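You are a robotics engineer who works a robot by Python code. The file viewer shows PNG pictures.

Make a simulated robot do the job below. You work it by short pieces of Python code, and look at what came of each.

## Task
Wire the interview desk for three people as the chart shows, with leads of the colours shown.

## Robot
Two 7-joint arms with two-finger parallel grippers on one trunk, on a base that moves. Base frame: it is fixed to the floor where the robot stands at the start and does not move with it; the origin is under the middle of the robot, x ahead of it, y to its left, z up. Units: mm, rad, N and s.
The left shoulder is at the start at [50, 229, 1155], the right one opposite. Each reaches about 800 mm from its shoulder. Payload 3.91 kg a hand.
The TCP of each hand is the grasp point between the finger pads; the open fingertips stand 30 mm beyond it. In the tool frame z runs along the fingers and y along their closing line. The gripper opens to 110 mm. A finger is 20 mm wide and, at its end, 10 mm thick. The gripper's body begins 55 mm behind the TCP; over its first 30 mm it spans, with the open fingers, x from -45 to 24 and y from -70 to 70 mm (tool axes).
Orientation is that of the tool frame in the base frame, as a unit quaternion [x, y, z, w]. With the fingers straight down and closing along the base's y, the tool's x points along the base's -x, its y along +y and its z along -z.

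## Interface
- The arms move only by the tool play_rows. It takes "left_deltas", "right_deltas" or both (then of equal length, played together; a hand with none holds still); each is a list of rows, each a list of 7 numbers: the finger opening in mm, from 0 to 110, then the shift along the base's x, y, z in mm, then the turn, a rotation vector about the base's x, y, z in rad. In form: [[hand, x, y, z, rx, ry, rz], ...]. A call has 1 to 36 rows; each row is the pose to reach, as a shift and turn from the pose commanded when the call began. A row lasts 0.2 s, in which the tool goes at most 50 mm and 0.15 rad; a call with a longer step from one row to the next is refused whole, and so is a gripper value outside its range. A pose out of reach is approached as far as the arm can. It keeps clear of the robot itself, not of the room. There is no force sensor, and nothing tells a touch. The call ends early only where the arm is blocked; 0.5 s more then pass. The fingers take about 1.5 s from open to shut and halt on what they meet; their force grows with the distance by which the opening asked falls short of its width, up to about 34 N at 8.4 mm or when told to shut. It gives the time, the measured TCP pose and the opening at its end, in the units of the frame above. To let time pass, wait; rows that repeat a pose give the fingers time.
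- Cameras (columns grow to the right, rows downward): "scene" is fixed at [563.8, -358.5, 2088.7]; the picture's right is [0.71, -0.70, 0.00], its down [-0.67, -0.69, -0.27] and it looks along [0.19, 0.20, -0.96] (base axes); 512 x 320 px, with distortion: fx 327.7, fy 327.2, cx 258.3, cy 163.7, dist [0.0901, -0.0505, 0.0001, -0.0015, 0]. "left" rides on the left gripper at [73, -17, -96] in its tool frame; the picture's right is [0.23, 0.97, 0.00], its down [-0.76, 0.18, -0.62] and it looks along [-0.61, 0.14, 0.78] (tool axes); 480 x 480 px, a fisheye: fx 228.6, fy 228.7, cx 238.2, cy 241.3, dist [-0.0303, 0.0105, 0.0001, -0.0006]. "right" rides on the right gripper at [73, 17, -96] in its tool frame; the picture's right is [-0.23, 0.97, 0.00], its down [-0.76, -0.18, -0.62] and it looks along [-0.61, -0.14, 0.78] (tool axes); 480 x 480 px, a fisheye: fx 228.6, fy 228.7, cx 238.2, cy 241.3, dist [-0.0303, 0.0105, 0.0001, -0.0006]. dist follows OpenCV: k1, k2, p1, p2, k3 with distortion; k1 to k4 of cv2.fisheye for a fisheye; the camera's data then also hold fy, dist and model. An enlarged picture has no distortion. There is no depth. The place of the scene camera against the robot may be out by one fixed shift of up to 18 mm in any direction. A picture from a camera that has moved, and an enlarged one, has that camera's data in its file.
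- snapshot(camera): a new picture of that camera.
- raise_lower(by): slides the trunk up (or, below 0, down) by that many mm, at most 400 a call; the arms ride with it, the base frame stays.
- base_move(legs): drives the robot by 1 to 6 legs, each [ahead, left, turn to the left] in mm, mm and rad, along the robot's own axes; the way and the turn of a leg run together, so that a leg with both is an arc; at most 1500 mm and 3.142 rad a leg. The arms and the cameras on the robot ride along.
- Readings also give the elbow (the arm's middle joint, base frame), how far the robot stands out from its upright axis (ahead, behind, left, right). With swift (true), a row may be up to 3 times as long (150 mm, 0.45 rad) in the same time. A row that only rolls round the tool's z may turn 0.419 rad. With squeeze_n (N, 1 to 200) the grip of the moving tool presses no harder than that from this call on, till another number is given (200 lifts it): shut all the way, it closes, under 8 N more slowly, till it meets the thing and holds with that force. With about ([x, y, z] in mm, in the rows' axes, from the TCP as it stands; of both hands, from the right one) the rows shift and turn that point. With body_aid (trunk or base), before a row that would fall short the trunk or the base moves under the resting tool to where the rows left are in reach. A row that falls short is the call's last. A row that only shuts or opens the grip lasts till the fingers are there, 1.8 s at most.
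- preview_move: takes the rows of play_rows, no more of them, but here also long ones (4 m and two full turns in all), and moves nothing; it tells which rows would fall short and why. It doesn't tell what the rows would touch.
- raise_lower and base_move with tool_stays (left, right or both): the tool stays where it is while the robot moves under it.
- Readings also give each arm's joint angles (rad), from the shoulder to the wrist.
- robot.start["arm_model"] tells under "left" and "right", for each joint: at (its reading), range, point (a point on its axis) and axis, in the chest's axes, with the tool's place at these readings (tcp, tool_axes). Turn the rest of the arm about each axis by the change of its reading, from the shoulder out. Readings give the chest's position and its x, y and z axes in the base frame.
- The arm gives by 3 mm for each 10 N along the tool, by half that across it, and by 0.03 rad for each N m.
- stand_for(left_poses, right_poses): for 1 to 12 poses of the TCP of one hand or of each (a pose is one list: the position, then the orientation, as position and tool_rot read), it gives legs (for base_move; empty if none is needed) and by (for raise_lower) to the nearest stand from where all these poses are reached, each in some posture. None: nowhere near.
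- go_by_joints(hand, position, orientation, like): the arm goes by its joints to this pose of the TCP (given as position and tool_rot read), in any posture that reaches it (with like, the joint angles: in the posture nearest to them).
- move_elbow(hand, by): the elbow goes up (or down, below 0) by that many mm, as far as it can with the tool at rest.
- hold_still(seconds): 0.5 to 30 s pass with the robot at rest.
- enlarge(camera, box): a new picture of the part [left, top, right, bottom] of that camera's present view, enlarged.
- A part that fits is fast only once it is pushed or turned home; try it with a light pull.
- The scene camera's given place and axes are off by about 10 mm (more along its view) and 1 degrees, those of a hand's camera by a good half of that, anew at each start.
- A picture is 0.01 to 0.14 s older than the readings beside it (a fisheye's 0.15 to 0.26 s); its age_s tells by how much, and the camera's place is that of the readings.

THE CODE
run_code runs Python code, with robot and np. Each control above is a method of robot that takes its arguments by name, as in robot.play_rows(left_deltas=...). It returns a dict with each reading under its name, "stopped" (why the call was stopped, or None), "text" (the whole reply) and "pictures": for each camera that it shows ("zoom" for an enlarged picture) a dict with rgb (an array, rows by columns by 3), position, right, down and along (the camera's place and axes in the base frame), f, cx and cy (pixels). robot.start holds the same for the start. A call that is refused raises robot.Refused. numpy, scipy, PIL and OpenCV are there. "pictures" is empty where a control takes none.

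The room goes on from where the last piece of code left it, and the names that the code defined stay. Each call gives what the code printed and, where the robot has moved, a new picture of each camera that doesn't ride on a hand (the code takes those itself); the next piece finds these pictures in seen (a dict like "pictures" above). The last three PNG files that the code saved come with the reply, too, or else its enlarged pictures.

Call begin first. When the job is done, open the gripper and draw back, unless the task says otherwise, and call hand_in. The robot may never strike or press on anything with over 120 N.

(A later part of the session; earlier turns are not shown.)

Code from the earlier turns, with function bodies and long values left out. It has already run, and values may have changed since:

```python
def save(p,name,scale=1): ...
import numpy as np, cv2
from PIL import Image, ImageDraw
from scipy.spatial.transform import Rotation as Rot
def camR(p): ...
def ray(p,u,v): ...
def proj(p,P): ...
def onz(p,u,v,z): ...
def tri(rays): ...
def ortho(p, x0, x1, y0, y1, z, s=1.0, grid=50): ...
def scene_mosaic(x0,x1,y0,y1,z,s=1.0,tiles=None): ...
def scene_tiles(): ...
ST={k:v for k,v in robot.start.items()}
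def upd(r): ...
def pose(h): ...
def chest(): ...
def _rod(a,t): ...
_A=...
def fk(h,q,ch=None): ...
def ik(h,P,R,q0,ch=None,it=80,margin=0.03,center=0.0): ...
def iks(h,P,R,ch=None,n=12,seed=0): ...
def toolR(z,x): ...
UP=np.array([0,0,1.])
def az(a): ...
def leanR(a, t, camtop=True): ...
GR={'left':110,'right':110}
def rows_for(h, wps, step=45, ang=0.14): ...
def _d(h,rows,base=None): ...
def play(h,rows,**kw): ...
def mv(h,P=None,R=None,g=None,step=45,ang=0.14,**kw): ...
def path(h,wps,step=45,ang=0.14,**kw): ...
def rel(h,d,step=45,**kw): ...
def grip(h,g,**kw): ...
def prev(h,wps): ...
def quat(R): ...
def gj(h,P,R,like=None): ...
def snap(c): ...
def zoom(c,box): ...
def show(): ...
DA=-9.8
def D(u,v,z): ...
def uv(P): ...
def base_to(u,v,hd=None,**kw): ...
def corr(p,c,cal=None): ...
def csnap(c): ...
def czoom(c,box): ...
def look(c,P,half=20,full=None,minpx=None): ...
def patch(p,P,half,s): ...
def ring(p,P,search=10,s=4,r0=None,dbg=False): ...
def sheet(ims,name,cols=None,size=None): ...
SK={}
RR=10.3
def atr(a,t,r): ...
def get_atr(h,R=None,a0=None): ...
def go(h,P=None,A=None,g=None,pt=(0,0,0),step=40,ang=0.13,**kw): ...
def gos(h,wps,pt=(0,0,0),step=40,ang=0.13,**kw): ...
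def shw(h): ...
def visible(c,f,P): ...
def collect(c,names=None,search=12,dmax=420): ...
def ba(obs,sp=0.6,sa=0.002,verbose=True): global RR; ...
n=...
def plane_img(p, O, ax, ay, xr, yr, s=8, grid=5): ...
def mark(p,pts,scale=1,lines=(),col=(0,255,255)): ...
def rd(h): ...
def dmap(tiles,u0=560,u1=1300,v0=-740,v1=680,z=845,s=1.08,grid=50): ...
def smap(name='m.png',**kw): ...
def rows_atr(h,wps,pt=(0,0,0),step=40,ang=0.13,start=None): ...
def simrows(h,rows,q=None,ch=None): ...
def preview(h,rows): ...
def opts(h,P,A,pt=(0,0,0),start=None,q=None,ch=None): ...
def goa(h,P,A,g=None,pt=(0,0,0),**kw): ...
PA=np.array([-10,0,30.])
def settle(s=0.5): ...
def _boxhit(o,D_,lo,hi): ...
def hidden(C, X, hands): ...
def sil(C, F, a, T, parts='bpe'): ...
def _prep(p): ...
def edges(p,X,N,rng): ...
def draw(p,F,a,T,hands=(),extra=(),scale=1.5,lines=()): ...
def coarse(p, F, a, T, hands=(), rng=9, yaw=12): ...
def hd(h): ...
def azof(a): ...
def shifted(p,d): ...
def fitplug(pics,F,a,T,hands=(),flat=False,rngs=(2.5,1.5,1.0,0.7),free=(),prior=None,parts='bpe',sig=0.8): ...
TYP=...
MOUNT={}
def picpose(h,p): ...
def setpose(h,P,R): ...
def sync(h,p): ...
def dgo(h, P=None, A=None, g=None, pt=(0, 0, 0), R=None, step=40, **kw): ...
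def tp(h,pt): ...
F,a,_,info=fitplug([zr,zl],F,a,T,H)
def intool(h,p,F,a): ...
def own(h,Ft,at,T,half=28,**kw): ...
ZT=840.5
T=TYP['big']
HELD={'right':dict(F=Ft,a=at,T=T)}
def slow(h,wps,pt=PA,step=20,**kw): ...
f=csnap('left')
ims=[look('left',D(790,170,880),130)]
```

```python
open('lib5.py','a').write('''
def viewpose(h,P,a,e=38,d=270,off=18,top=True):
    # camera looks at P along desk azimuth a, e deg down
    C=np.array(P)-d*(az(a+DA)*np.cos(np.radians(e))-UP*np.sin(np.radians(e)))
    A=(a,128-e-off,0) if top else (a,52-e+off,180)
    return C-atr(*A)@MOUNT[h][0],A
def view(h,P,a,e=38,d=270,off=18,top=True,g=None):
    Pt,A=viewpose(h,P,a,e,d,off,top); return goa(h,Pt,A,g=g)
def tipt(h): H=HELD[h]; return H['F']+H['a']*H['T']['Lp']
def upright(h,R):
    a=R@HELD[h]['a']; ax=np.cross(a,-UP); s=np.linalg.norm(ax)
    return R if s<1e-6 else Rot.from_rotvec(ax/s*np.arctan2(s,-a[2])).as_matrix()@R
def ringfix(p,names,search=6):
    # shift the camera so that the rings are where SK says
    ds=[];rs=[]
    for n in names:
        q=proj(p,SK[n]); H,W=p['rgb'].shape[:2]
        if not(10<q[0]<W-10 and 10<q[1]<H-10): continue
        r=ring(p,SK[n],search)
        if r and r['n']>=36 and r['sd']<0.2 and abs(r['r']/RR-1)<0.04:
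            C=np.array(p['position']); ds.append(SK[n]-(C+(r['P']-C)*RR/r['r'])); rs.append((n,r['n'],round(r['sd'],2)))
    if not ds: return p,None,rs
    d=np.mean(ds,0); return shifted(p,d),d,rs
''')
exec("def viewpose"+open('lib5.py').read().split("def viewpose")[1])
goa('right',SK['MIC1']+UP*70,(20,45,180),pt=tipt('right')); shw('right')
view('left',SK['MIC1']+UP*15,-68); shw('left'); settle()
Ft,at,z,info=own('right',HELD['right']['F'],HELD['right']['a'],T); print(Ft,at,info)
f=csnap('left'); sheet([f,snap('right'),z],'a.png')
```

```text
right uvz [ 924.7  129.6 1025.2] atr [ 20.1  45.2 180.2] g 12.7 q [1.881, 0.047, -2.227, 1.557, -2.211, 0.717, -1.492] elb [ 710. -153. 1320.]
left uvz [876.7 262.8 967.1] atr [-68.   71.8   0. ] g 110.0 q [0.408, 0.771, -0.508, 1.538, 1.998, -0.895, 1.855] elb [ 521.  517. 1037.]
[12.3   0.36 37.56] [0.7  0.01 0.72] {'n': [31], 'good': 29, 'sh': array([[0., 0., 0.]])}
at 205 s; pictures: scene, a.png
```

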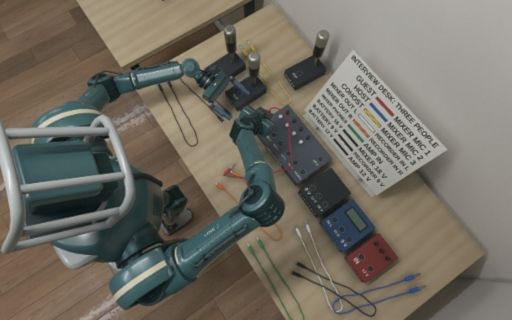

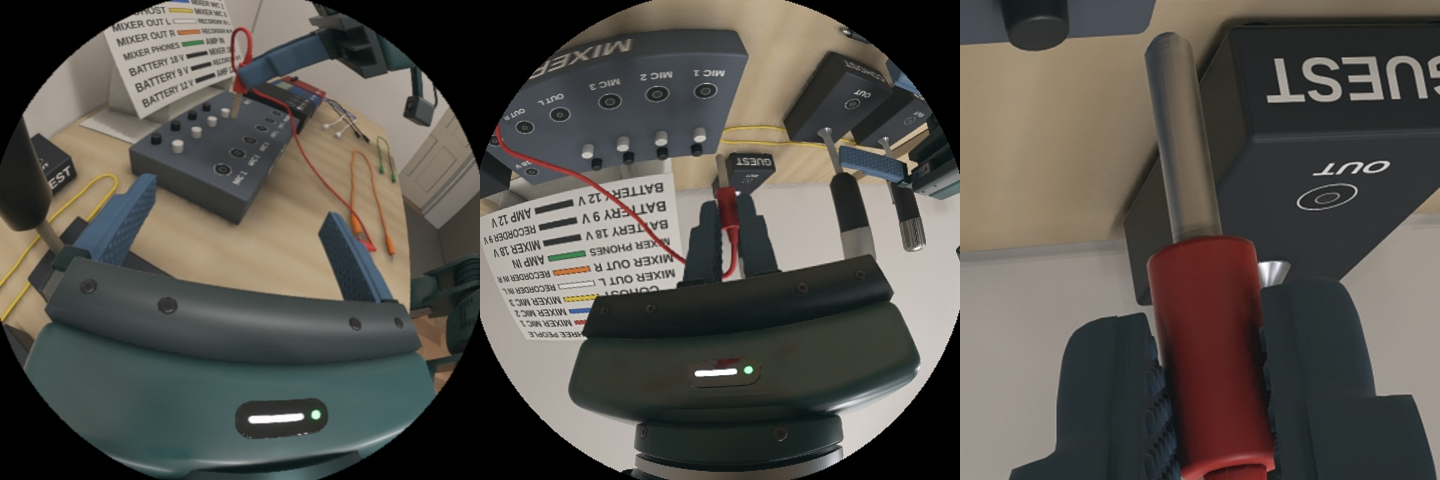

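```python
open('lib5.py','a').write('''
def other(h): return 'left' if h=='right' else 'right'
def vplane(p,n,F,a,T,top=48,s=8):
    S=SK[n]; w=S-p['position']; w[2]=0; w/=np.linalg.norm(w); ax=np.cross(w,UP)
    im=plane_img(p,S,ax,-UP,(-22,22),(-top,12),s,0); d=ImageDraw.Draw(im)
    def to(X):
        C=np.array(p['position']); Y=C+(X-C)*((S-C)@w)/((X-C)@w); return ((Y-S)@ax+22)*s,((S-Y)[2]+top)*s
    for z in range(-10,top,2): d.line([(22*s,(top-z)*s),(22*s,(top-z)*s+5)],fill=(0,255,255))
    for z in range(0,top,10): d.line([(0,(top-z)*s),(10,(top-z)*s)],fill=(255,255,0)); d.text((12,(top-z)*s-5),str(z),fill=(255,255,0))
    for x in range(-8,9,2): d.line([((22+x)*s,top*s-2),((22+x)*s,top*s+2)],fill=(255,255,0))
    if F is not None:
        X,N,K=sil(np.array(p['position']),F,a,T)
        for x in list(X[K!=1])+list(X[K==1][::3])+[F+a*T['Lp']]:
            u,v=to(x); d.ellipse([u-1,v-1,u+1,v+1],fill=(0,255,0))
    return im
def measure(h,n,name='a.png',two=True,upd_held=True,rngs=(2.0,1.5,1.0,0.7),parts='bpe',search=6):
    H=HELD[h]; T=H['T']; f=csnap(h); P,R=picpose(h,f); F=P+R@H['F']; mid=(F-R@H['a']*18+SK[n]-UP*3)/2; half=max(26,np.linalg.norm(F-R@H['a']*24-SK[n])/2+8)
    z=look(h,mid,half,f); P,R=picpose(h,z); z,d,rs=ringfix(z,[n],search); 
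    if d is not None: P=P+d
    pics=[z]; infos=[(h,None if d is None else d.round(1),rs)]
    if two:
        z2=look(other(h),mid,half+4); z2,d2,rs2=ringfix(z2,[n],search); pics.append(z2); infos.append((other(h),None if d2 is None else d2.round(1),rs2))
    hands=[(P,R,ST[h+'_grip_width'])]
    F0=P+R@H['F']; a0=R@H['a']
    pr=lambda F,a: np.r_[(F-F0)*0.04,(a-a0)*3]
    F,a,_,info=fitplug(pics,F0,a0,T,hands,rngs=rngs,prior=pr,sig=0.25 if (d is not None and two and d2 is not None) else 1.5,parts=parts)
    setpose(h,P,R); tip=F+a*T['Lp']; off=uv(tip-SK[n])
    print(n,'tip-socket uvz',off.round(2),'lean deg u,v',np.degrees(uv(a)[:2]).round(1),'dF tool',(R.T@(F-F0)).round(1),info['n'],info['good'],infos)
    if upd_held: H['F']=R.T@(F-P); H['a']=R.T@a
    if name: sheet([vplane(shifted(p,s),n,F,a,T,top=int(max(40,off[2]+T['Lp']+22))) for p,s in zip(pics,info['sh'])],name)
    return off,pics
def align(h,n,dz,**kw):
    R=upright(h,pose(h)[1]); r=dgo(h,SK[n]+UP*dz,pt=tipt(h),R=R,**kw); robot.hold_still(seconds=0.5); return r
''')
exec("def other"+open('lib5.py').read().split("def other")[1])
HELD['right'].update(F=(Ft+HELD['right']['F'])/2,a=at); sync('right',z)
align('right','MIC1',10,step=25)
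off,pics=measure('right','MIC1'); print(HELD)
```

```text
MIC1 tip-socket uvz [0.54 0.56 9.92] lean deg u,v [-0.8 -0.5] dF tool [-1.  -0.   2.5] [32, 26] 55 [('right', array([-0.4,  1.1,  0.3]), [('MIC1', 90, 0.02)]), ('left', array([ 2. , -0.5, -1.6]), [('MIC1', 90, 0.02)])]
{'right': {'F': array([10.71,  0.09, 41.35]), 'a': array([0.71, 0.01, 0.7 ]), 'T': {'rb': 6.8, 'Lb': 28.0, 'rp': 3.175, 'Lp': 30.0}}}
at 206 s; pictures: scene, a.png
```

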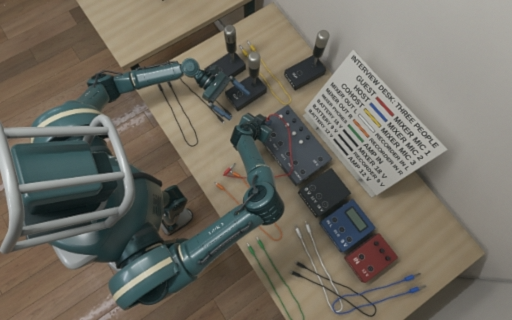

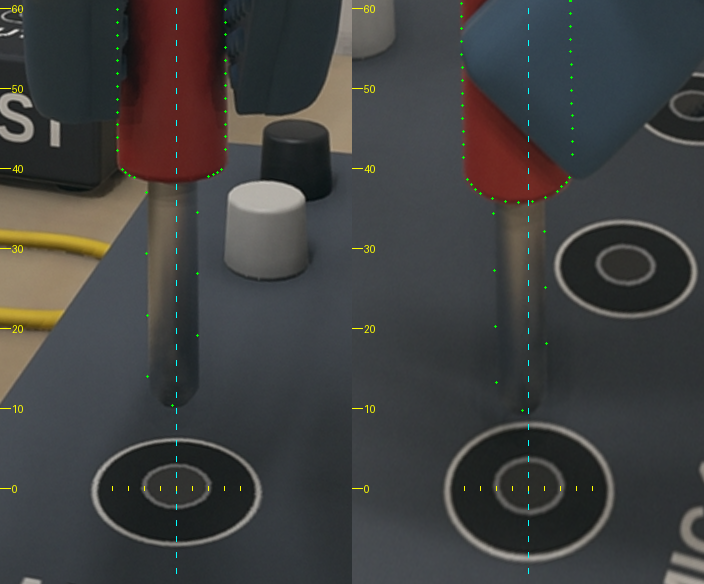

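```python
align('right','MIC1',2,step=8)
off,pics=measure('right','MIC1',None)
r=align('right','MIC1',-4,step=3); print(r['e'])
off,pics=measure('right','MIC1',None,parts='be')
r=dgo('right',pose('right')[0]-UP*12,step=4); print(r['e']); robot.hold_still(seconds=0.5)
off,pics=measure('right','MIC1',parts='be')
```

```text
MIC1 tip-socket uvz [ 0.63 -0.44  0.82] lean deg u,v [-0.5 -0.1] dF tool [ 0.1 -0.  -0.2] [32, 26] 54 [('right', array([ 0.5,  0.2, -0.4]), [('MIC1', 81, 0.02)]), ('left', array([ 2. , -0.3, -1.4]), [('MIC1', 81, 0.02)])]
[0.25 0.31 2.54]
MIC1 tip-socket uvz [ 0.75  0.37 -2.33] lean deg u,v [-0.1  1. ] dF tool [-0.1  0.   0.3] [11, 22] 33 [('right', array([1. , 0.1, 0.2]), [('MIC1', 80, 0.02)]), ('left', array([ 1.9, -0.3, -1.4]), [('MIC1', 81, 0.02)])]
[-0.77  2.17  0.63]
MIC1 tip-socket uvz [ -0.23   0.97 -13.53] lean deg u,v [-0.5  1.1] dF tool [ 0.1 -0.  -0.1] [12, 21] 33 [('right', array([-0.4,  0.8, -0.8]), [('MIC1', 81, 0.03)]), ('left', array([ 0.5,  0.7, -0.2]), [('MIC1', 81, 0.02)])]
at 210 s; pictures: scene, a.png
```

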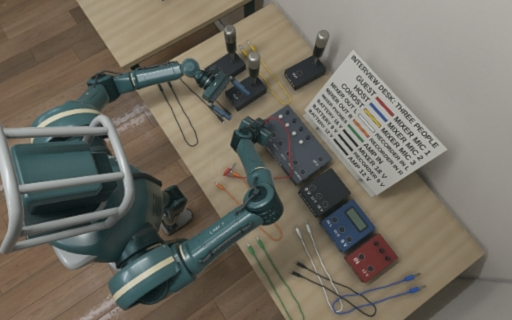

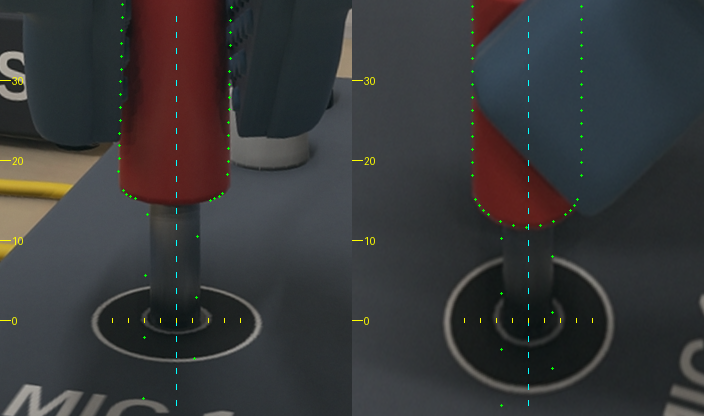

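```python
for dz in (11,3,2,2,2):
    r=dgo('right',pose('right')[0]-UP*dz,step=3); print(dz,r['e']); robot.hold_still(seconds=0.5)
    off,pics=measure('right','MIC1',parts='be')
```

```text
11 [-0.61  1.    3.73]
MIC1 tip-socket uvz [ -0.34   0.69 -20.26] lean deg u,v [-0.6  0.8] dF tool [ 0.3  0.  -0.6] [15, 19] 30 [('right', array([ 0.6, -1.2, -0.9]), [('MIC1', 81, 0.02)]), ('left', array([ 1.3,  0. , -1.6]), [('MIC1', 69, 0.01)])]
3 [0.3  1.16 0.28]
MIC1 tip-socket uvz [ -0.32   0.92 -24.75] lean deg u,v [-0.7  1.1] dF tool [-0.1  0.   0.3] [15, 20] 32 [('right', array([-0.6, -0.2, -0. ]), [('MIC1', 81, 0.02)]), ('left', array([ 1.2,  0.1, -1.6]), [('MIC1', 60, 0.02)])]
2 [-1.33  0.66  1.11]
MIC1 tip-socket uvz [ -0.19   1.02 -26.51] lean deg u,v [-0.7  1.3] dF tool [-0.  -0.   0.1] [14, 20] 30 [('right', array([-0.2,  1.5, -0.8]), [('MIC1', 71, 0.03)]), ('left', array([ 1.2,  0.1, -1.6]), [('MIC1', 57, 0.02)])]
2 [0.25 0.51 0.91]
MIC1 tip-socket uvz [ -0.04   0.98 -28.26] lean deg u,v [-0.5  1.2] dF tool [ 0.1  0.1 -0.3] [14, 19] 30 [('right', array([ 1.2,  0.5, -1.1]), [('MIC1', 67, 0.03)]), ('left', array([ 1.2,  0.1, -1.7]), [('MIC1', 54, 0.02)])]
2 [0.33 1.49 2.59]
MIC1 tip-socket uvz [ -0.26   0.46 -29.08] lean deg u,v [-0.5  0.5] dF tool [ 0.  -0.1 -0.3] [15, 19] 32 [('right', array([ 1.4, -0.2, -0.3]), [('MIC1', 67, 0.03)]), ('left', array([ 1.2, -0.1, -1.8]), [('MIC1', 48, 0.02)])]
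at 216 s; pictures: scene, a.png
```

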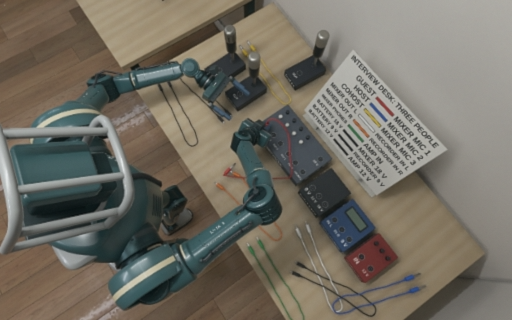

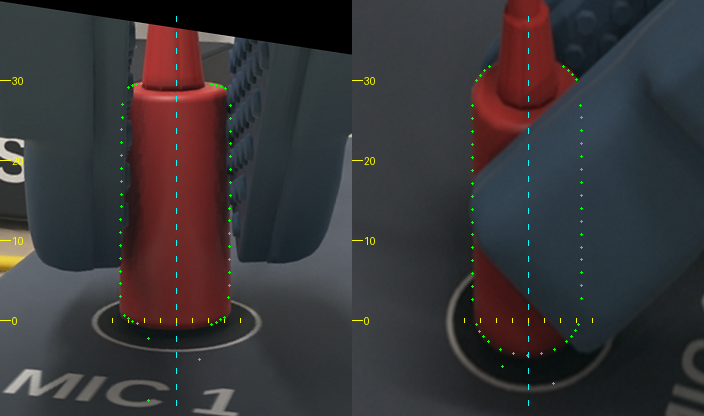

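```python
for dz in (2,2):
    r=dgo('right',pose('right')[0]-UP*dz,step=3); print(dz,r['e']); robot.hold_still(seconds=0.5)
    off,pics=measure('right','MIC1',parts='be')
```

```text
2 [-0.85  1.49  2.06]
MIC1 tip-socket uvz [ -3.11  -0.24 -30.79] lean deg u,v [-0.5  0.6] dF tool [ 2.5  0.3 -1.6] [17, 12] 25 [('right', array([-0.8,  0.8, -0.4]), [('MIC1', 67, 0.02)]), ('left', array([ 1.4, -0.5, -2.1]), [('MIC1', 45, 0.02)])]
2 [-0.82  1.56  3.09]
MIC1 tip-socket uvz [ -0.86   0.96 -31.72] lean deg u,v [-1.1  1.4] dF tool [-1.2 -0.2  2.7] [17, 16] 26 [('right', array([ 0.1, -0.1, -1.1]), [('MIC1', 67, 0.03)]), ('left', array([ 1.3, -0.1, -1.7]), [('MIC1', 46, 0.02)])]
at 217 s; pictures: scene, a.png
```

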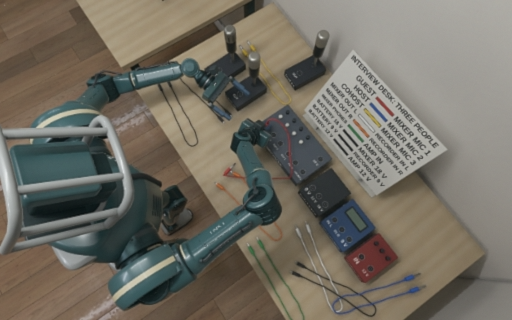

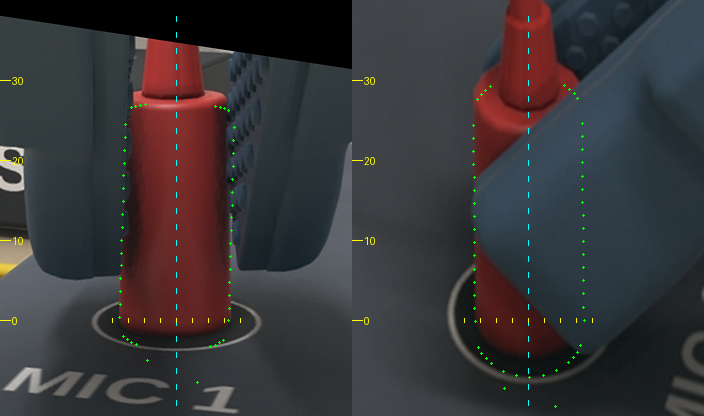

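```python
open('lib5.py','a').write('''
def gapfit(pics,n,T,hands,lo=-1.5,hi=6):
    zs=np.arange(lo,hi,0.05); tot=np.zeros(len(zs)); each=[]
    for p in pics:
        G=_prep(p); C=np.array(p['position']); X,N,K=sil(C,SK[n],-UP,T,'e'); 
        ok=~hidden(C,X+N*0.3,hands); X,N=X[ok],N[ok]
        if len(X)==0: each.append(None); continue
        Z=zs[:,None,None]*UP
        q1=proj(p,Z+(X+N*0.3)[None]).astype(np.float32); q2=proj(p,Z+(X-N*0.3)[None]).astype(np.float32)
        d=np.linalg.norm(cv2.remap(G,q1[...,0],q1[...,1],cv2.INTER_LINEAR,borderMode=cv2.BORDER_REPLICATE)-cv2.remap(G,q2[...,0],q2[...,1],cv2.INTER_LINEAR,borderMode=cv2.BORDER_REPLICATE),axis=2)
        sc=np.sqrt(d).sum(1); tot+=sc; each.append(round(float(zs[sc.argmax()]),2))
    return round(float(zs[tot.argmax()]),2),each
def gap(h,n,T,name='a.png',cams=None,hi=6,ret=False):
    pics=[]; hands=[]
    for c in (cams or (h,other(h))):
        z=look(c,SK[n]+UP*15,27); P,R=picpose(c,z); z,d,rs=ringfix(z,[n]); pics.append(z)
        if c==h: hands=[(P+(0 if d is None else d),R,ST[h+'_grip_width'])]
    g,each=gapfit(pics,n,T,hands,hi=hi); print(n,'gap',g,each)
    ims=[vplane(p,n,SK[n]+UP*g,-UP,T,top=int(40+max(0,g))) for p in pics]
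    if name: sheet(ims,name)
    return (g,ims) if ret else g
''')
exec("def gapfit"+open('lib5.py').read().split("def gapfit")[1])
ims=[]
g,i=gap('right','MIC1',T,None,ret=True); ims+=i[:1]
for dz in (7,2,2):
    upd(robot.play_rows(right_deltas=[[0,0,0,dz/2,0,0,0],[0,0,0,dz,0,0,0]])); settle(); print(dz,uv(pose('right')[0]))
    g,i=gap('right','MIC1',T,None,ret=True); ims+=i[:1]
sheet(ims,'a.png')
```

```text
MIC1 gap 0.05 [0.1, -0.25]
7 [923.84 130.65 926.1 ]
MIC1 gap 0.15 [0.15, 0.1]
2 [923.96 130.57 926.2 ]
MIC1 gap 0.2 [0.2, 0.25]
2 [923.96 130.57 926.3 ]
MIC1 gap 0.2 [0.2, 0.2]
at 221 s; pictures: scene, a.png
```

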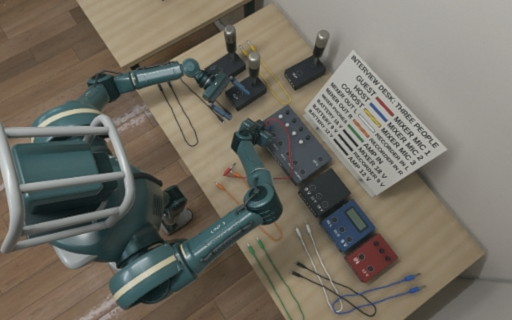

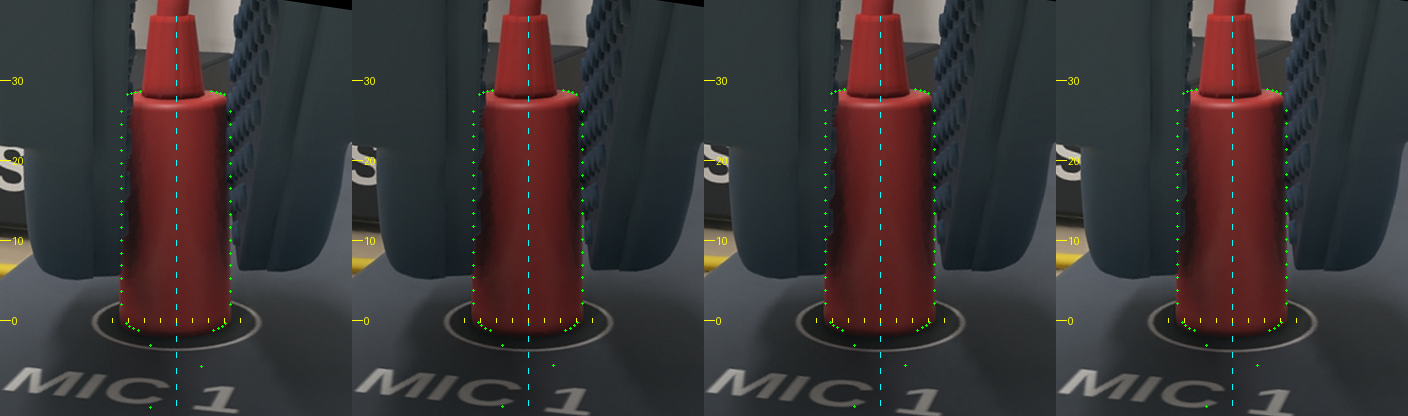

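```python
open('lib5.py','a').write('''
def dz(h,d,n=None):
    n=n or max(1,int(np.ceil(abs(d)/3)))
    return upd(robot.play_rows(**{h+'_deltas':[[GR[h],0,0,d*(i+1)/n,0,0,0] for i in range(n)]}))
def release(h,w=26,back=70,up=30):
    grip(h,w); P,R=pose(h); path(h,[(P-R[:,2]*back,None,None),(P-R[:,2]*back+UP*up,None,None)],step=18); HELD.pop(h,None)
''')
exec("def dz("+open('lib5.py').read().split("def dz(")[1])
dz('right',-8); dz('right',5); release('right'); settle()
z=look('left',SK['MIC1']+UP*15,27); z,d,rs=ringfix(z,['MIC1']); print(gapfit([z],'MIC1',T,[]))
sheet([snap('left'),z,snap('right')],'a.png')
```

```text
(-0.15, [-0.15])
at 225 s; pictures: scene, a.png
```

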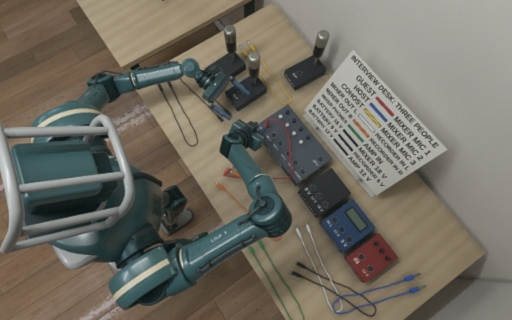

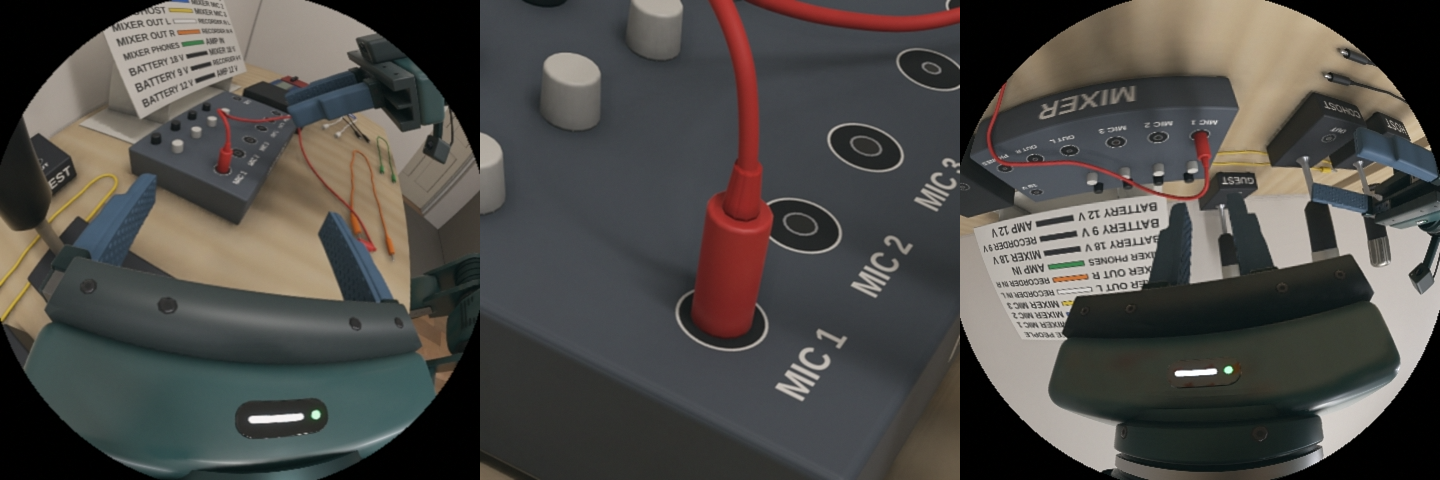

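```python
open('lib6.py','w').write('''
MICS={'host':(992,451),'cohost':(1004,319),'guest':(1260,254)}
BOX={'hostb':(880,1032,398,503,880),'cohostb':(892,1043,262,368,880),'guestb':(1145,1298,205,308,880),'mixer':(897,1078,-118,173,890),'knobs':(1000,1060,-5,155,906),'batt':(893,1048,-258,-133,899),'rec':(891,1045,-403,-271,886),'amp':(890,1043,-526,-416,884),'aknob':(995,1025,-515,-430,901)}
def _hand(h,w):
    S=[]
    for x in (-37,-10,16):
        for y in (-62,-31,0,31,62):
            for z in (-63,-85,-105): S.append((x,y,z,9))
    S+=[(0,0,-130,46),(0,0,-160,46),(0,0,-190,56),(73,17 if h=='right' else -17,-96,8),(82,20 if h=='right' else -20,-108,24),(60,12 if h=='right' else -12,-130,16)]
    n=len(S)
    for s in (1,-1):
        for z in (23,10,-10,-30): S.append((0,s*(w/2+7),z,9))
    return np.array(S,float),n
def clearance(h,P,R,w,elb=None,fingers=True):
    S,n=_hand(h,w)
    if not fingers: S=S[:n]
    X=P+S[:,:3]@R.T; r=S[:,3]
    if elb is not None:
        W=P-R[:,2]*190; t=np.linspace(0.15,1,8)[:,None]; X=np.vstack([X,W+(elb-W)*t]); r=np.r_[r,np.linspace(48,62,8)]
    Q=uv(X); out={}
    for k,(a,b) in MICS.items():
        dh=np.hypot(Q[:,0]-a,Q[:,1]-b)
        out[k]=min((np.hypot(dh,Q[:,2]-np.clip(Q[:,2],955,1062))-22-r).min(),(np.hypot(dh,Q[:,2]-np.clip(Q[:,2],880,955))-7-r).min())
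    for k,(u0,u1,v0,v1,z) in BOX.items():
        out[k]=(np.linalg.norm(Q-np.clip(Q,[u0,v0,700],[u1,v1,z]),axis=1)-r).min()
    zc=np.clip(Q[:,2],840,1190); uc=np.maximum(Q[:,0],1105+(zc-850)*0.3); out['chart']=(np.linalg.norm(Q-np.c_[uc,np.clip(Q[:,1],-322,118),zc],axis=1)-r).min()
    out['wall']=(1305-Q[:,0]-r).min()
    m=Q[:,0]>605-r; m[n:len(S)]=False
    out['desk']=(Q[m,2]-r[m]-ZT).min() if m.any() else 999
    return out
def simrows(h,rows,q=None,ch=None,clr=True):
    q=np.array(ST[h+'_joint angles']) if q is None else q; rg=_A[h]['rg']; worst=0; mm=9; jump=0; cl=(999,'')
    for P,R,g in rows:
        q1,e,pts=ik(h,P,R,q,ch,it=12,center=0.12); jump=max(jump,np.abs(q1-q).max()); q=q1; worst=max(worst,e); mm=min(mm,np.minimum(q-rg[:,0],rg[:,1]-q).min())
        if clr:
            c=clearance(h,P,R,ST[h+'_grip_width'] if g is None else max(g,10),pts[3]); k=min(c,key=c.get)
            if c[k]<cl[0]: cl=(round(float(c[k])),k)
        if worst>40: break
    return round(float(worst),1),round(float(mm),2),q.round(2),uv(pts[3]).round(),round(float(jump),2),cl
def goa(h,P,A,g=None,pt=(0,0,0),minc=8,step=None,roll=None,**kw):
    os_=opts(h,P,A,pt)
    if roll is not None: os_=[o for o in os_ if np.sign(o[0]-get_atr(h)[2])==roll]+os_
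    ok=[o for o in os_ if o[1][0]<=3 and o[1][5][0]>=minc]
    if not ok: raise RuntimeError('no way: '+str([(o[0],o[1]) for o in os_]))
    for o in ok:
        rows=o[2] if step is None else rows_atr(h,[(P,(A[0],A[1],o[0]),None)],pt,step=step)
        t=preview(h,rows)
        if t.startswith('every row'): break
    else: raise RuntimeError('preview: '+t)
    r=play(h,[(a,b,g) for a,b,c in rows],**kw)
    if r.get('bad'): shw(h); raise RuntimeError('fell short')
    return r
def slow(h,wps,pt=PA,step=20,minc=8,**kw):
    rows=rows_atr(h,[(D(*P),A,None) for P,A in wps],pt,step=step); s=simrows(h,rows); t=preview(h,rows)
    if s[5][0]<minc or not t.startswith('every row'): raise RuntimeError('no way '+str(s)+t)
    r=play(h,rows,**kw)
    if r.get('bad'): shw(h); raise RuntimeError('fell short')
def chat(u,v,z,hd=0): return D(u,v,z),Rot.from_rotvec([0,0,np.radians(DA+hd)]).as_matrix()
def now(h):
    c=clearance(h,*pose(h),ST[h+'_grip_width'],np.array(ST[h+'_elbow'])); return sorted([(round(float(v)),k) for k,v in c.items()])[:3]
''')
exec(open('lib6.py').read())
print(now('left'),now('right'))
goa('left',D(720,330,1010),(-75,75,0),g=60); goa('right',D(780,-120,1100),(20,45,180))
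settle(); f=csnap('left'); c=uv(np.array(ST['chest position']))
ls=[[D(c[0]+du,c[1],z) for z in range(700,1300,20)] for du in (100,150,200)]+[[D(c[0]+du,c[1],z) for du in (100,150,200)] for z in (840,940,1040)]
for k,(a_,b_) in MICS.items(): ls.append([D(a_,b_,z) for z in range(880,1085,10)])
mark(f,[],2,ls).save('a.png'); shw('left')
```

```text
[(47, 'cohost'), (63, 'cohostb'), (75, 'hostb')] [(90, 'mixer'), (120, 'knobs'), (157, 'cohostb')]
left uvz [ 718.6  329.7 1014.9] atr [-74.9  75.6   0.1] g 59.8 q [-0.384, 1.119, 0.089, 1.969, 2.398, -0.967, 1.6] elb [ 386.  589. 1108.]
at 229 s; pictures: scene, a.png
```

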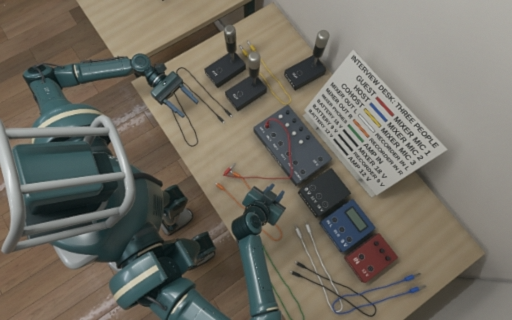

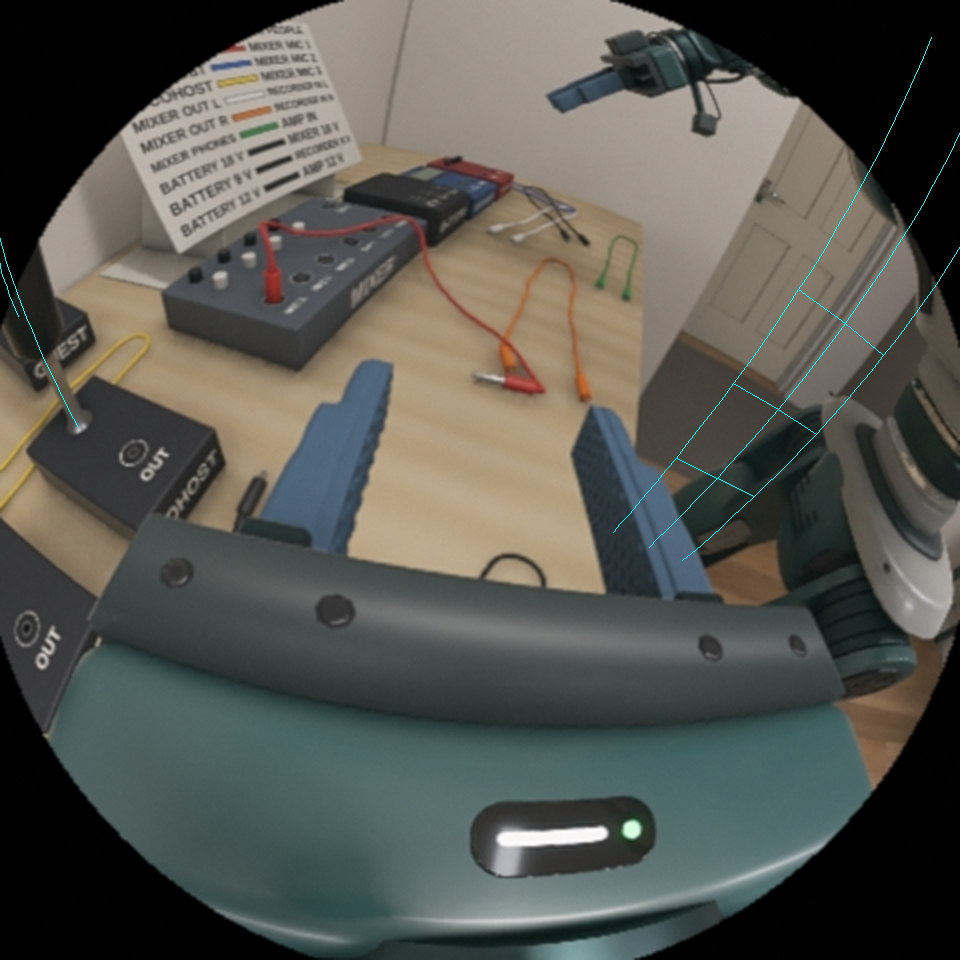

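```python
tipb=np.array([10.7,0,41.3])+30*np.array([.707,0,.707])
for h,bs in (('right',[(460,300,1240),(460,300,1160),(460,380,1160),(460,220,1160)]),('left',[(460,-60,1160)])):
  for b in bs:
    ch=chat(*b)
    for a_ in (20,30,40):
        R=atr(a_,45,180); P=SK['GUEST']-UP*30-R@tipb
        s=iks(h,P,R,ch,n=5)
        if s:
            m,q,pts=s[0]; c=clearance(h,P,R,26,pts[3],fingers=False); print(h,b,a_,round(m,2),q,uv(pts[3]).round(),sorted([(round(float(v)),k) for k,v in c.items()])[:3])
        else: print(h,b,a_,'none')
```

```text
right (460, 300, 1240) 20 0.48 [ 1.34  0.11 -1.88  0.73 -1.94  0.46 -2.52] [ 811.   55. 1163.] [(41, 'chart'), (43, 'mixer'), (44, 'cohostb')]
right (460, 300, 1240) 30 none
right (460, 300, 1240) 40 0.04 [ 1.36 -0.36  2.06  0.5   2.01  0.72  1.8 ] [ 798.  164. 1170.] [(10, 'knobs'), (13, 'chart'), (21, 'mixer')]
right (460, 300, 1160) 20 0.53 [ 1.49  0.2  -1.85  0.93 -1.93  0.6  -2.47] [ 816.   28. 1131.] [(41, 'chart'), (43, 'mixer'), (44, 'cohostb')]
right (460, 300, 1160) 30 0.09 [ 1.45  0.23 -1.74  0.87 -1.7   0.56 -2.91] [ 813.   18. 1119.] [(25, 'chart'), (26, 'knobs'), (27, 'mixer')]
right (460, 300, 1160) 40 0.24 [ 1.56  0.18 -2.07  0.76 -0.92  0.46  2.76] [ 818.   31. 1146.] [(10, 'knobs'), (13, 'chart'), (21, 'mixer')]
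right (460, 380, 1160) 20 0.39 [ 1.5   0.39 -1.84  1.03 -1.86  0.55 -2.61] [ 802.   50. 1134.] [(41, 'chart'), (43, 'mixer'), (44, 'cohostb')]
right (460, 380, 1160) 30 none
right (460, 380, 1160) 40 none
right (460, 220, 1160) 20 0.36 [ 1.46 -0.04 -1.81  0.69 -1.92  0.64 -2.49] [ 816.   23. 1120.] [(41, 'chart'), (43, 'mixer'), (44, 'cohostb')]
right (460, 220, 1160) 30 0.12 [ 1.43 -0.   -1.73  0.66 -1.72  0.59 -2.88] [ 816.   12. 1113.] [(25, 'chart'), (26, 'knobs'), (27, 'mixer')]
right (460, 220, 1160) 40 0.12 [ 1.47 -0.03 -1.91  0.55 -1.14  0.54  2.88] [ 817.   18. 1123.] [(10, 'knobs'), (13, 'chart'), (21, 'mixer')]
left (460, -60, 1160) 20 0.93 [ 1.15  0.53 -1.11  1.04  0.53 -1.05  0.93] [ 766.  310. 1055.] [(17, 'knobs'), (21, 'cohost'), (22, 'mixer')]
left (460, -60, 1160) 30 0.86 [ 1.19  0.45 -1.15  0.96  0.47 -1.15  1.11] [ 779.  289. 1061.] [(7, 'knobs'), (21, 'mixer'), (25, 'chart')]
left (460, -60, 1160) 40 none
at 229 s; pictures: none, as the robot has not moved
```

```python
open('lib6.py','a').write('''
TYP['big']['rb']=6.88
PK={}
def hover(h,typ,u,v,a,ht=55,g=30,rng=10,yaw=15,name='a.png',move=True,minc=8,roll=None):
    # (u,v): middle of the plug's body
    T=TYP[typ]; d=az(a+DA); F=D(u,v,ZT+T['rb'])+d*T['Lb']/2; c=F-d*19; c[2]=ZT+ht
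    if move: goa(h,c,(a,45,0),g=g,pt=PA,minc=minc,roll=roll)
    r=settle(); P1=tp(h,PA)
    z=look(h,F-d*5,40); sync(h,z); H=[hd(h)]
    F,d=coarse(z,F,d,T,H,rng,yaw); F,d,_,info=fitplug([z],F,d,T,H,flat=True)
    print('plug F',uv(F).round(1),'az',round(azof(d),1),info['n'],info['good'])
    PK[h]=dict(F=F,a=d,T=T,zs=[P1[2]-tp(h,PA)[2],0.,0.]); im=draw(z,F,d,T,H,scale=1.25)
    if name: im.save(name)
    return im
def pick(h,back=19,over=1.3,lift=40,g=28,name='a.png',minc=0,tilt=45,zup=0):
    K=PK[h]; F,d,T=K['F'],K['a'],K['T']; c=F-d*back; c[2]=ZT+13
    cl=clearance(h,c-UP*13-atr(azof(d),tilt,0)@PA,atr(azof(d),tilt,0),g,np.array(ST[h+'_elbow'])); k=min(cl,key=cl.get)
    if cl[k]<minc: raise RuntimeError('clearance '+k+str(cl[k]))
    z0=tp(h,PA)[2]+np.mean(K['zs'])
    dgo(h,c,(azof(d),tilt,0),g=g,pt=PA,step=20); zd=z0+(ZT+13-(z0-np.mean(K['zs'])))
    settle(); zt=tp(h,PA)[2]
    z=look(h,F-d*8,30); sync(h,z); H=[hd(h)]; zp=tp(h,PA)[2]
    ze=(zd*2+zt+zp*2)/5; P,R=pose(h); setpose(h,P+UP*(ze-zp),R); z=shifted(z,UP*(ze-zp)); H=[hd(h)]
    F,d=coarse(z,F,d,T,H,4.5,3); F,d,_,info=fitplug([z],F,d,T,H,flat=True,rngs=(1.5,1,0.7)); im1=draw(z,F,d,T,H,scale=1)
    print('low F',uv(F).round(1),'az',round(azof(d),1),info['n'],info['good'],'z est',np.round([zd,zt,zp],1))
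    if info['good']<25:
        im1.save(name); raise RuntimeError('poor fit')
    c=F-d*back; c[2]=ZT+6+zup; dgo(h,c,(azof(d),tilt,0),pt=PA,step=8); dz(h,-6-over,3)
    w=grip(h,0); R=atr(azof(d),tilt,0); Ft=PA+R.T@(d*back+UP*(T['rb']-0.2-zup)); at=R.T@d
    dz(h,lift,4); settle(); print('width',w,ST[h+'_grip_width'])
    pr=None
    F2,a2,z,info=own(h,Ft,at,T,rngs=(2,1.5,1,0.7)); print('in hand',Ft.round(1),F2.round(1),a2.round(3),info['n'],info['good'])
    P,R=picpose(h,z); sheet([im1,draw(z,P+R@F2,R@a2,T,scale=1)],name)
    ray_=F2-MOUNT[h][0]; ray_/=np.linalg.norm(ray_)
    HELD[h]=dict(F=F2+ray_*((Ft-F2)@ray_)*0.7,a=at,T=T)
''')
exec("TYP['big']['rb']"+open('lib6.py').read().split("TYP['big']['rb']")[1])
def local(u0,u1,v0,v1,s=2.0,z=846,cam='scene',grid=25):
    c=D((u0+u1)/2,(v0+v1)/2,z); f=csnap(cam); T=[f]
    q=proj(f,np.array([D(a,b,z) for a in (u0,u1) for b in (v0,v1)])); H,W=f['rgb'].shape[:2]
    lo=np.maximum(q.min(0),0); hi=np.minimum(q.max(0),[W,H]); w=min(W,max(W/4.5,60)); hh=w*H/W
    nx=int(np.ceil((hi[0]-lo[0])/(w*0.85))); ny=int(np.ceil((hi[1]-lo[1])/(hh*0.85)))
    for x in np.linspace(lo[0]+w/2,max(hi[0]-w/2,lo[0]+w/2),nx):
        for y in np.linspace(lo[1]+hh/2,max(hi[1]-hh/2,lo[1]+hh/2),ny):
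            x=min(x,W-w/2);y=min(y,H-hh/2); T.append(czoom(cam,[x-w/2,y-hh/2,x+w/2,y+hh/2]))
    return dmap(T,u0,u1,v0,v1,z,s,grid)
local(620,980,-150,300,1.8,grid=50).save('a.png')
```

```text
at 229 s; pictures: a.png
```

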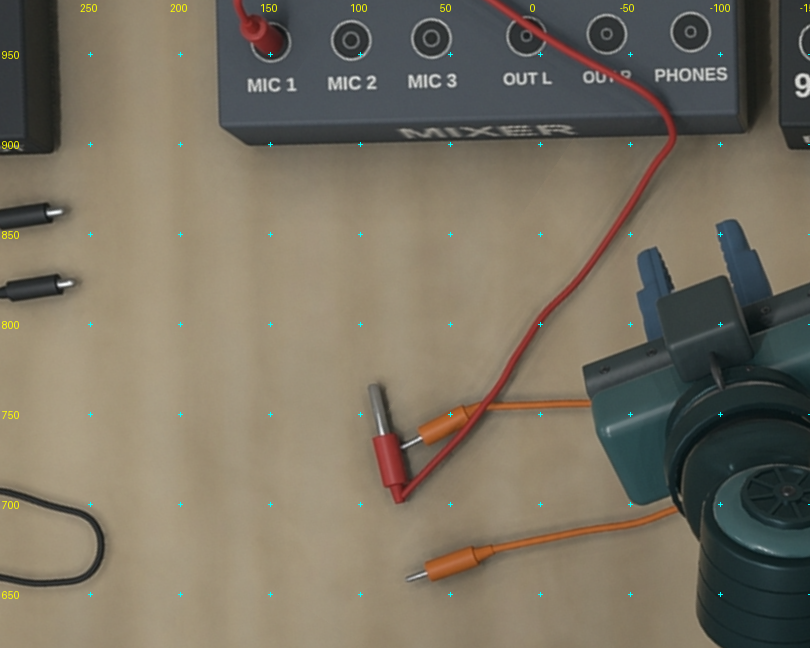

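```python
im=hover('right','big',724,83,10,g=24,name=None); shw('right')
K=PK['right']; F,d=K['F'],K['a']; n=np.cross(UP,d)
z=look('right',F-d*12,40); ls=[]
for s in (1,-1):
    c=F-d*17.5; c[2]=ZT+2
    ls.append([c+n*s*y+d*x for y,x in ((11,-3),(21,-3),(21,3),(11,3),(11,-3))])
sheet([im,mark(z,[],1.25,ls)],'a.png')
```

```text
Traceback (most recent call last):
  File "code50", line 2, in <module>
    im=hover('right','big',724,83,10,g=24,name=None); shw('right')
RuntimeError: no way: [(0, (62.5, 0.03, array([ 2.14, -0.37, -2.54,  2.34, -2.6 ,  1.11, -2.97]), array([ 657.,  -30., 1380.]), 0.17, (98, 'desk'))), (360, (7.5, 0.03, array([ 1.37,  0.17, -2.11,  2.17, -2.8 ,  1.59,  2.08]), array([ 707., -190., 1167.]), 0.23, (93, 'desk')))]
at 229 s; pictures: none, as the robot has not moved
```

```python
open('lib6.py','a').write('''
def stage(h,A,then=(),P=None,show=True):
    # change posture in free air so that the moves in then=[(P,A,pt)] work
    c,C=chest()
    if P is None: P=c+C@np.array([430,(-1 if h=='right' else 1)*200,0.]); P[2]=1090
    R=atr(*A); best=[]
    for m,q,pts in iks(h,P,R,n=14):
        if any(np.abs(q-b[1]).max()<0.7 for b in best): continue
        st=(P,R); qq=q; sc=m; cl=999
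        for Pn,An,pt in then:
            o=opts(h,Pn,An,pt,start=st,q=qq)[0]; sc=min(sc,o[1][1]-(1 if o[1][0]>3 else 0)); cl=min(cl,o[1][5][0]); st=o[2][-1][:2]; qq=o[1][2]
        best.append((sc-(0.5 if q[0]<-0.3 else 0)-(0.5 if q[2]>0.5 else 0)-(0.5 if cl<5 else 0),q,cl))
    best.sort(key=lambda b:-b[0])
    if show: print([(round(b[0],2),b[1].round(1).tolist(),b[2]) for b in best[:3]])
    P0,R0=pose(h)
    if np.linalg.norm(P0-P)>60:
        if P0[2]<1040: mv(h,P0+UP*(1060-P0[2]))
        rows=rows_for(h,[(P,None,None)])
        if preview(h,rows).startswith('every'): play(h,rows)
    gj(h,P,R,best[0][1]); shw(h)
''')
exec("def stage"+open('lib6.py').read().split("def stage")[1])
c=D(719,82,ZT+55)
stage('right',(10,45,0),[(c,(10,45,0),PA),(D(850,100,1050),(20,45,180),PA)])
im=hover('right','big',724,83,10,g=24,name=None); shw('right')
K=PK['right']; F,d=K['F'],K['a']; n=np.cross(UP,d)
z=look('right',F-d*12,40); ls=[]
for s in (1,-1):
    c=F-d*17.5; c[2]=ZT+2
    ls.append([c+n*s*y+d*x for y,x in ((11,-3),(21,-3),(21,3),(11,3),(11,-3))])
sheet([im,mark(z,[],1.25,ls)],'a.png')
```

```text
[(0.05, [1.4, 1.2, -1.4, 2.4, 0.8, -1.3, -2.0], 81)]
right uvz [ 788.3 -125.1 1089.4] atr [10.2 44.8  0.2] g 26.7 q [1.307, 1.152, -1.347, 2.435, 0.78, -1.286, -1.974] elb [ 543. -427. 1204.]
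plug F [737.3  86.1 847.4] az 13.4 [61] 61
right uvz [704.8  79.  925.8] atr [10.1 45.1 -0.2] g 23.5 q [0.948, 0.332, -1.749, 2.178, 0.089, -1.693, -1.513] elb [ 647. -233. 1062.]
at 236 s; pictures: scene, a.png
```

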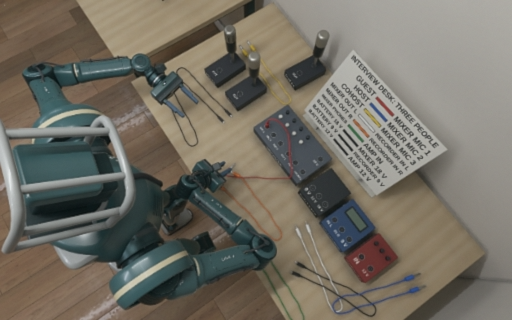

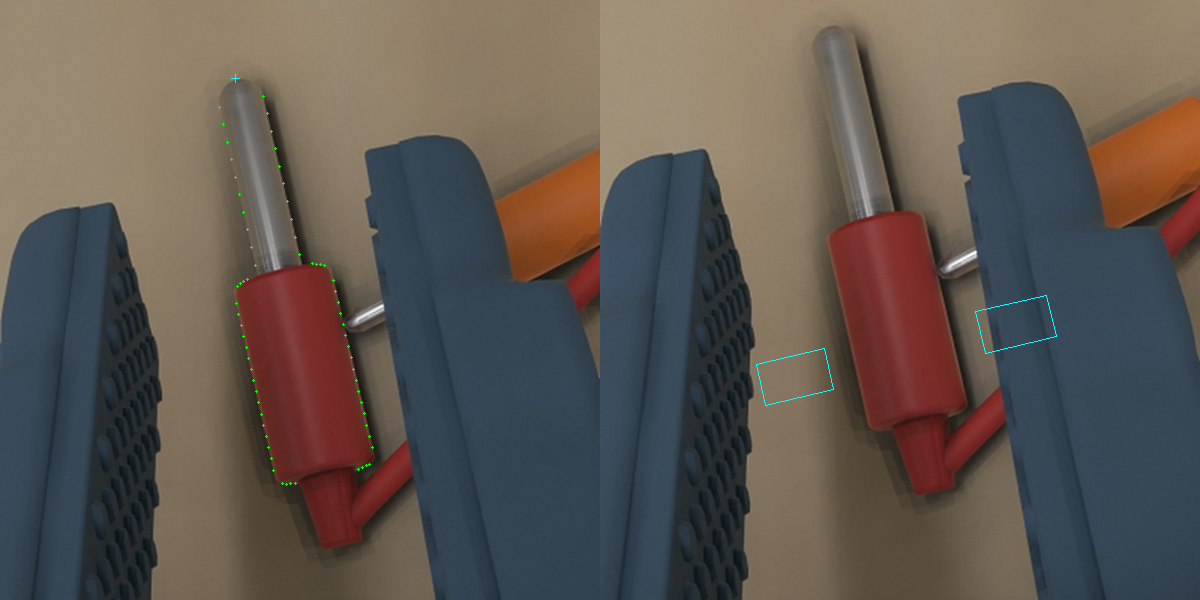

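```python
pick('right',back=17.5,g=21); shw('right')
```

```text
low F [737.7  86.4 847.4] az 13.5 [67] 59 z est [853.9 852.3 851.1]
width 12.5 12.5
in hand [ 6.2  0.  38.5] [ 5.9 -0.5 41.8] [ 0.68 -0.01  0.73] [34] 34
right uvz [706.3  79.4 908.3] atr [13.6 45.1  0.1] g 12.5 q [0.941, 0.367, -1.791, 2.155, 0.051, -1.588, -1.529] elb [ 640. -245. 1060.]
at 241 s; pictures: scene, a.png
```

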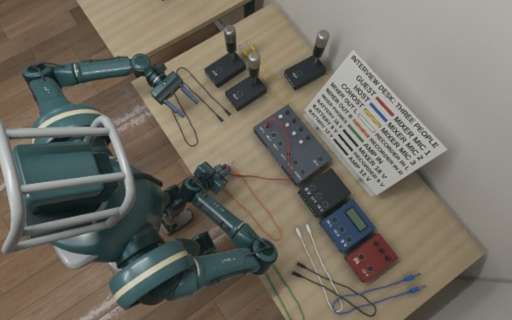

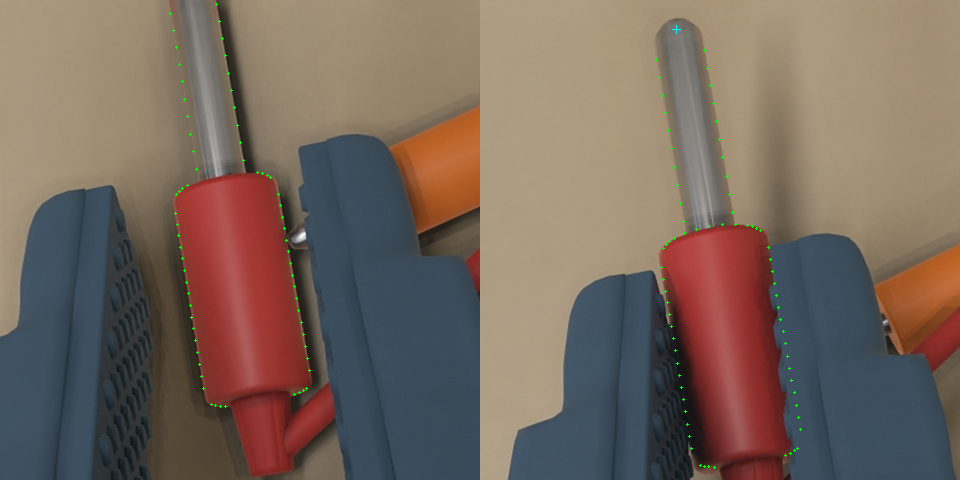

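```python
src=open('lib6.py').read().replace("K=PK[h]; F,d,T=K['F'],K['a'],K['T']; c=F-d*back","K=PK[h]; F,d,T=K['F'],flat_(K['a']),K['T']; c=F-d*back").replace("    c=F-d*back; c[2]=ZT+6+zup;","    d=flat_(d); c=F-d*back; c[2]=ZT+6+zup;")
src+="\ndef flat_(d):\n    d=np.array(d,float); d[2]=0; return d/np.linalg.norm(d)\n"
open('lib6.py','w').write(src); exec(src)
HELD['right']['a']=np.array([.707,0,.707])
goa('right',D(800,60,1030),(10,45,0),pt=PA)
goa('right',SK['MIC3']+UP*60,(10,45,180),pt=tipt('right'))
view('left',SK['MIC3']+UP*20,-50,e=35,d=280); settle()
align('right','MIC3',12,step=25)
off,pics=measure('right','MIC3',rngs=(3,2,1.5,1,0.7)); print(HELD)
```

```text
Traceback (most recent call last):
  File "code53", line 7, in <module>
    goa('right',SK['MIC3']+UP*60,(10,45,180),pt=tipt('right'))
    ~~~^^^^^^^^^^^^^^^^^^^^^^^^^^^^^^^^^^^^^^^^^^^^^^^^^^^^^^^
RuntimeError: preview: right hand would fall short: row 25 (row 25: joint 3, 7 at its end (1 is at the shoulder); short by 2.0 mm and 1.117 rad; another posture of the arm reaches the last pose; with body_aid the robot looks for a place from which the rows are in reach)
at 242 s; pictures: scene
```

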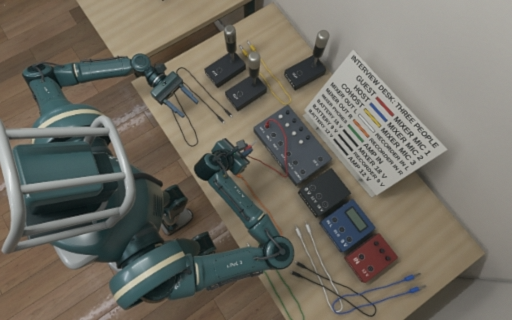

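```python
open('lib6.py','a').write('''
def preview(h,rows):
    k=max(1,int(np.ceil(len(rows)/35))); rr=rows[k-1::k]
    if not rr or rr[-1] is not rows[-1]: rr=rr+[rows[-1]]
    d=np.array(_d(h,rr)); pv=np.zeros(3)
    for r in d:
        v=r[4:]; n=np.linalg.norm(v)
        if n>1e-6:
            w=v*(1-2*np.pi/n)
            if np.linalg.norm(w-pv)<np.linalg.norm(v-pv): r[4:]=w
        pv=r[4:].copy()
    return robot.preview_move(**{h+'_deltas':d.tolist()})['text']
''')
exec(open('lib6.py').read()); 
goa('right',SK['MIC3']+UP*60,(10,45,180),pt=tipt('right'))
view('left',SK['MIC3']+UP*20,-50,e=35,d=280); settle()
align('right','MIC3',12,step=25)
off,pics=measure('right','MIC3',rngs=(3,2,1.5,1,0.7)); print(HELD); shw('right');shw('left')
```

```text
MIC3 tip-socket uvz [ 1.04 -1.36 12.57] lean deg u,v [ 2.5 -1.4] dF tool [ 1.2  0.3 -1.8] [33, 18] 34 [('right', array([ 0.6, -0.2,  0.3]), [('MIC3', 90, 0.02)]), ('left', array([ 0. ,  0.4, -1. ]), [('MIC3', 90, 0.02)])]
{'right': {'F': array([ 7.98,  0.12, 38.03]), 'a': array([ 0.68, -0.03,  0.74]), 'T': {'rb': 6.88, 'Lb': 28.0, 'rp': 3.175, 'Lp': 30.0}}}
right uvz [926.1  45.4 964. ] atr [ 10.4  44.7 180.3] g 12.5 q [0.485, -0.035, -0.541, 1.639, -0.061, -1.342, 0.387] elb [ 568. -131.  973.]
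left uvz [837.7 154.7 974.3] atr [-50.2  74.9  -0.2] g 59.8 q [0.244, 0.667, -0.639, 1.951, 0.995, -0.415, 2.822] elb [493. 490. 998.]
at 252 s; pictures: scene, a.png
```

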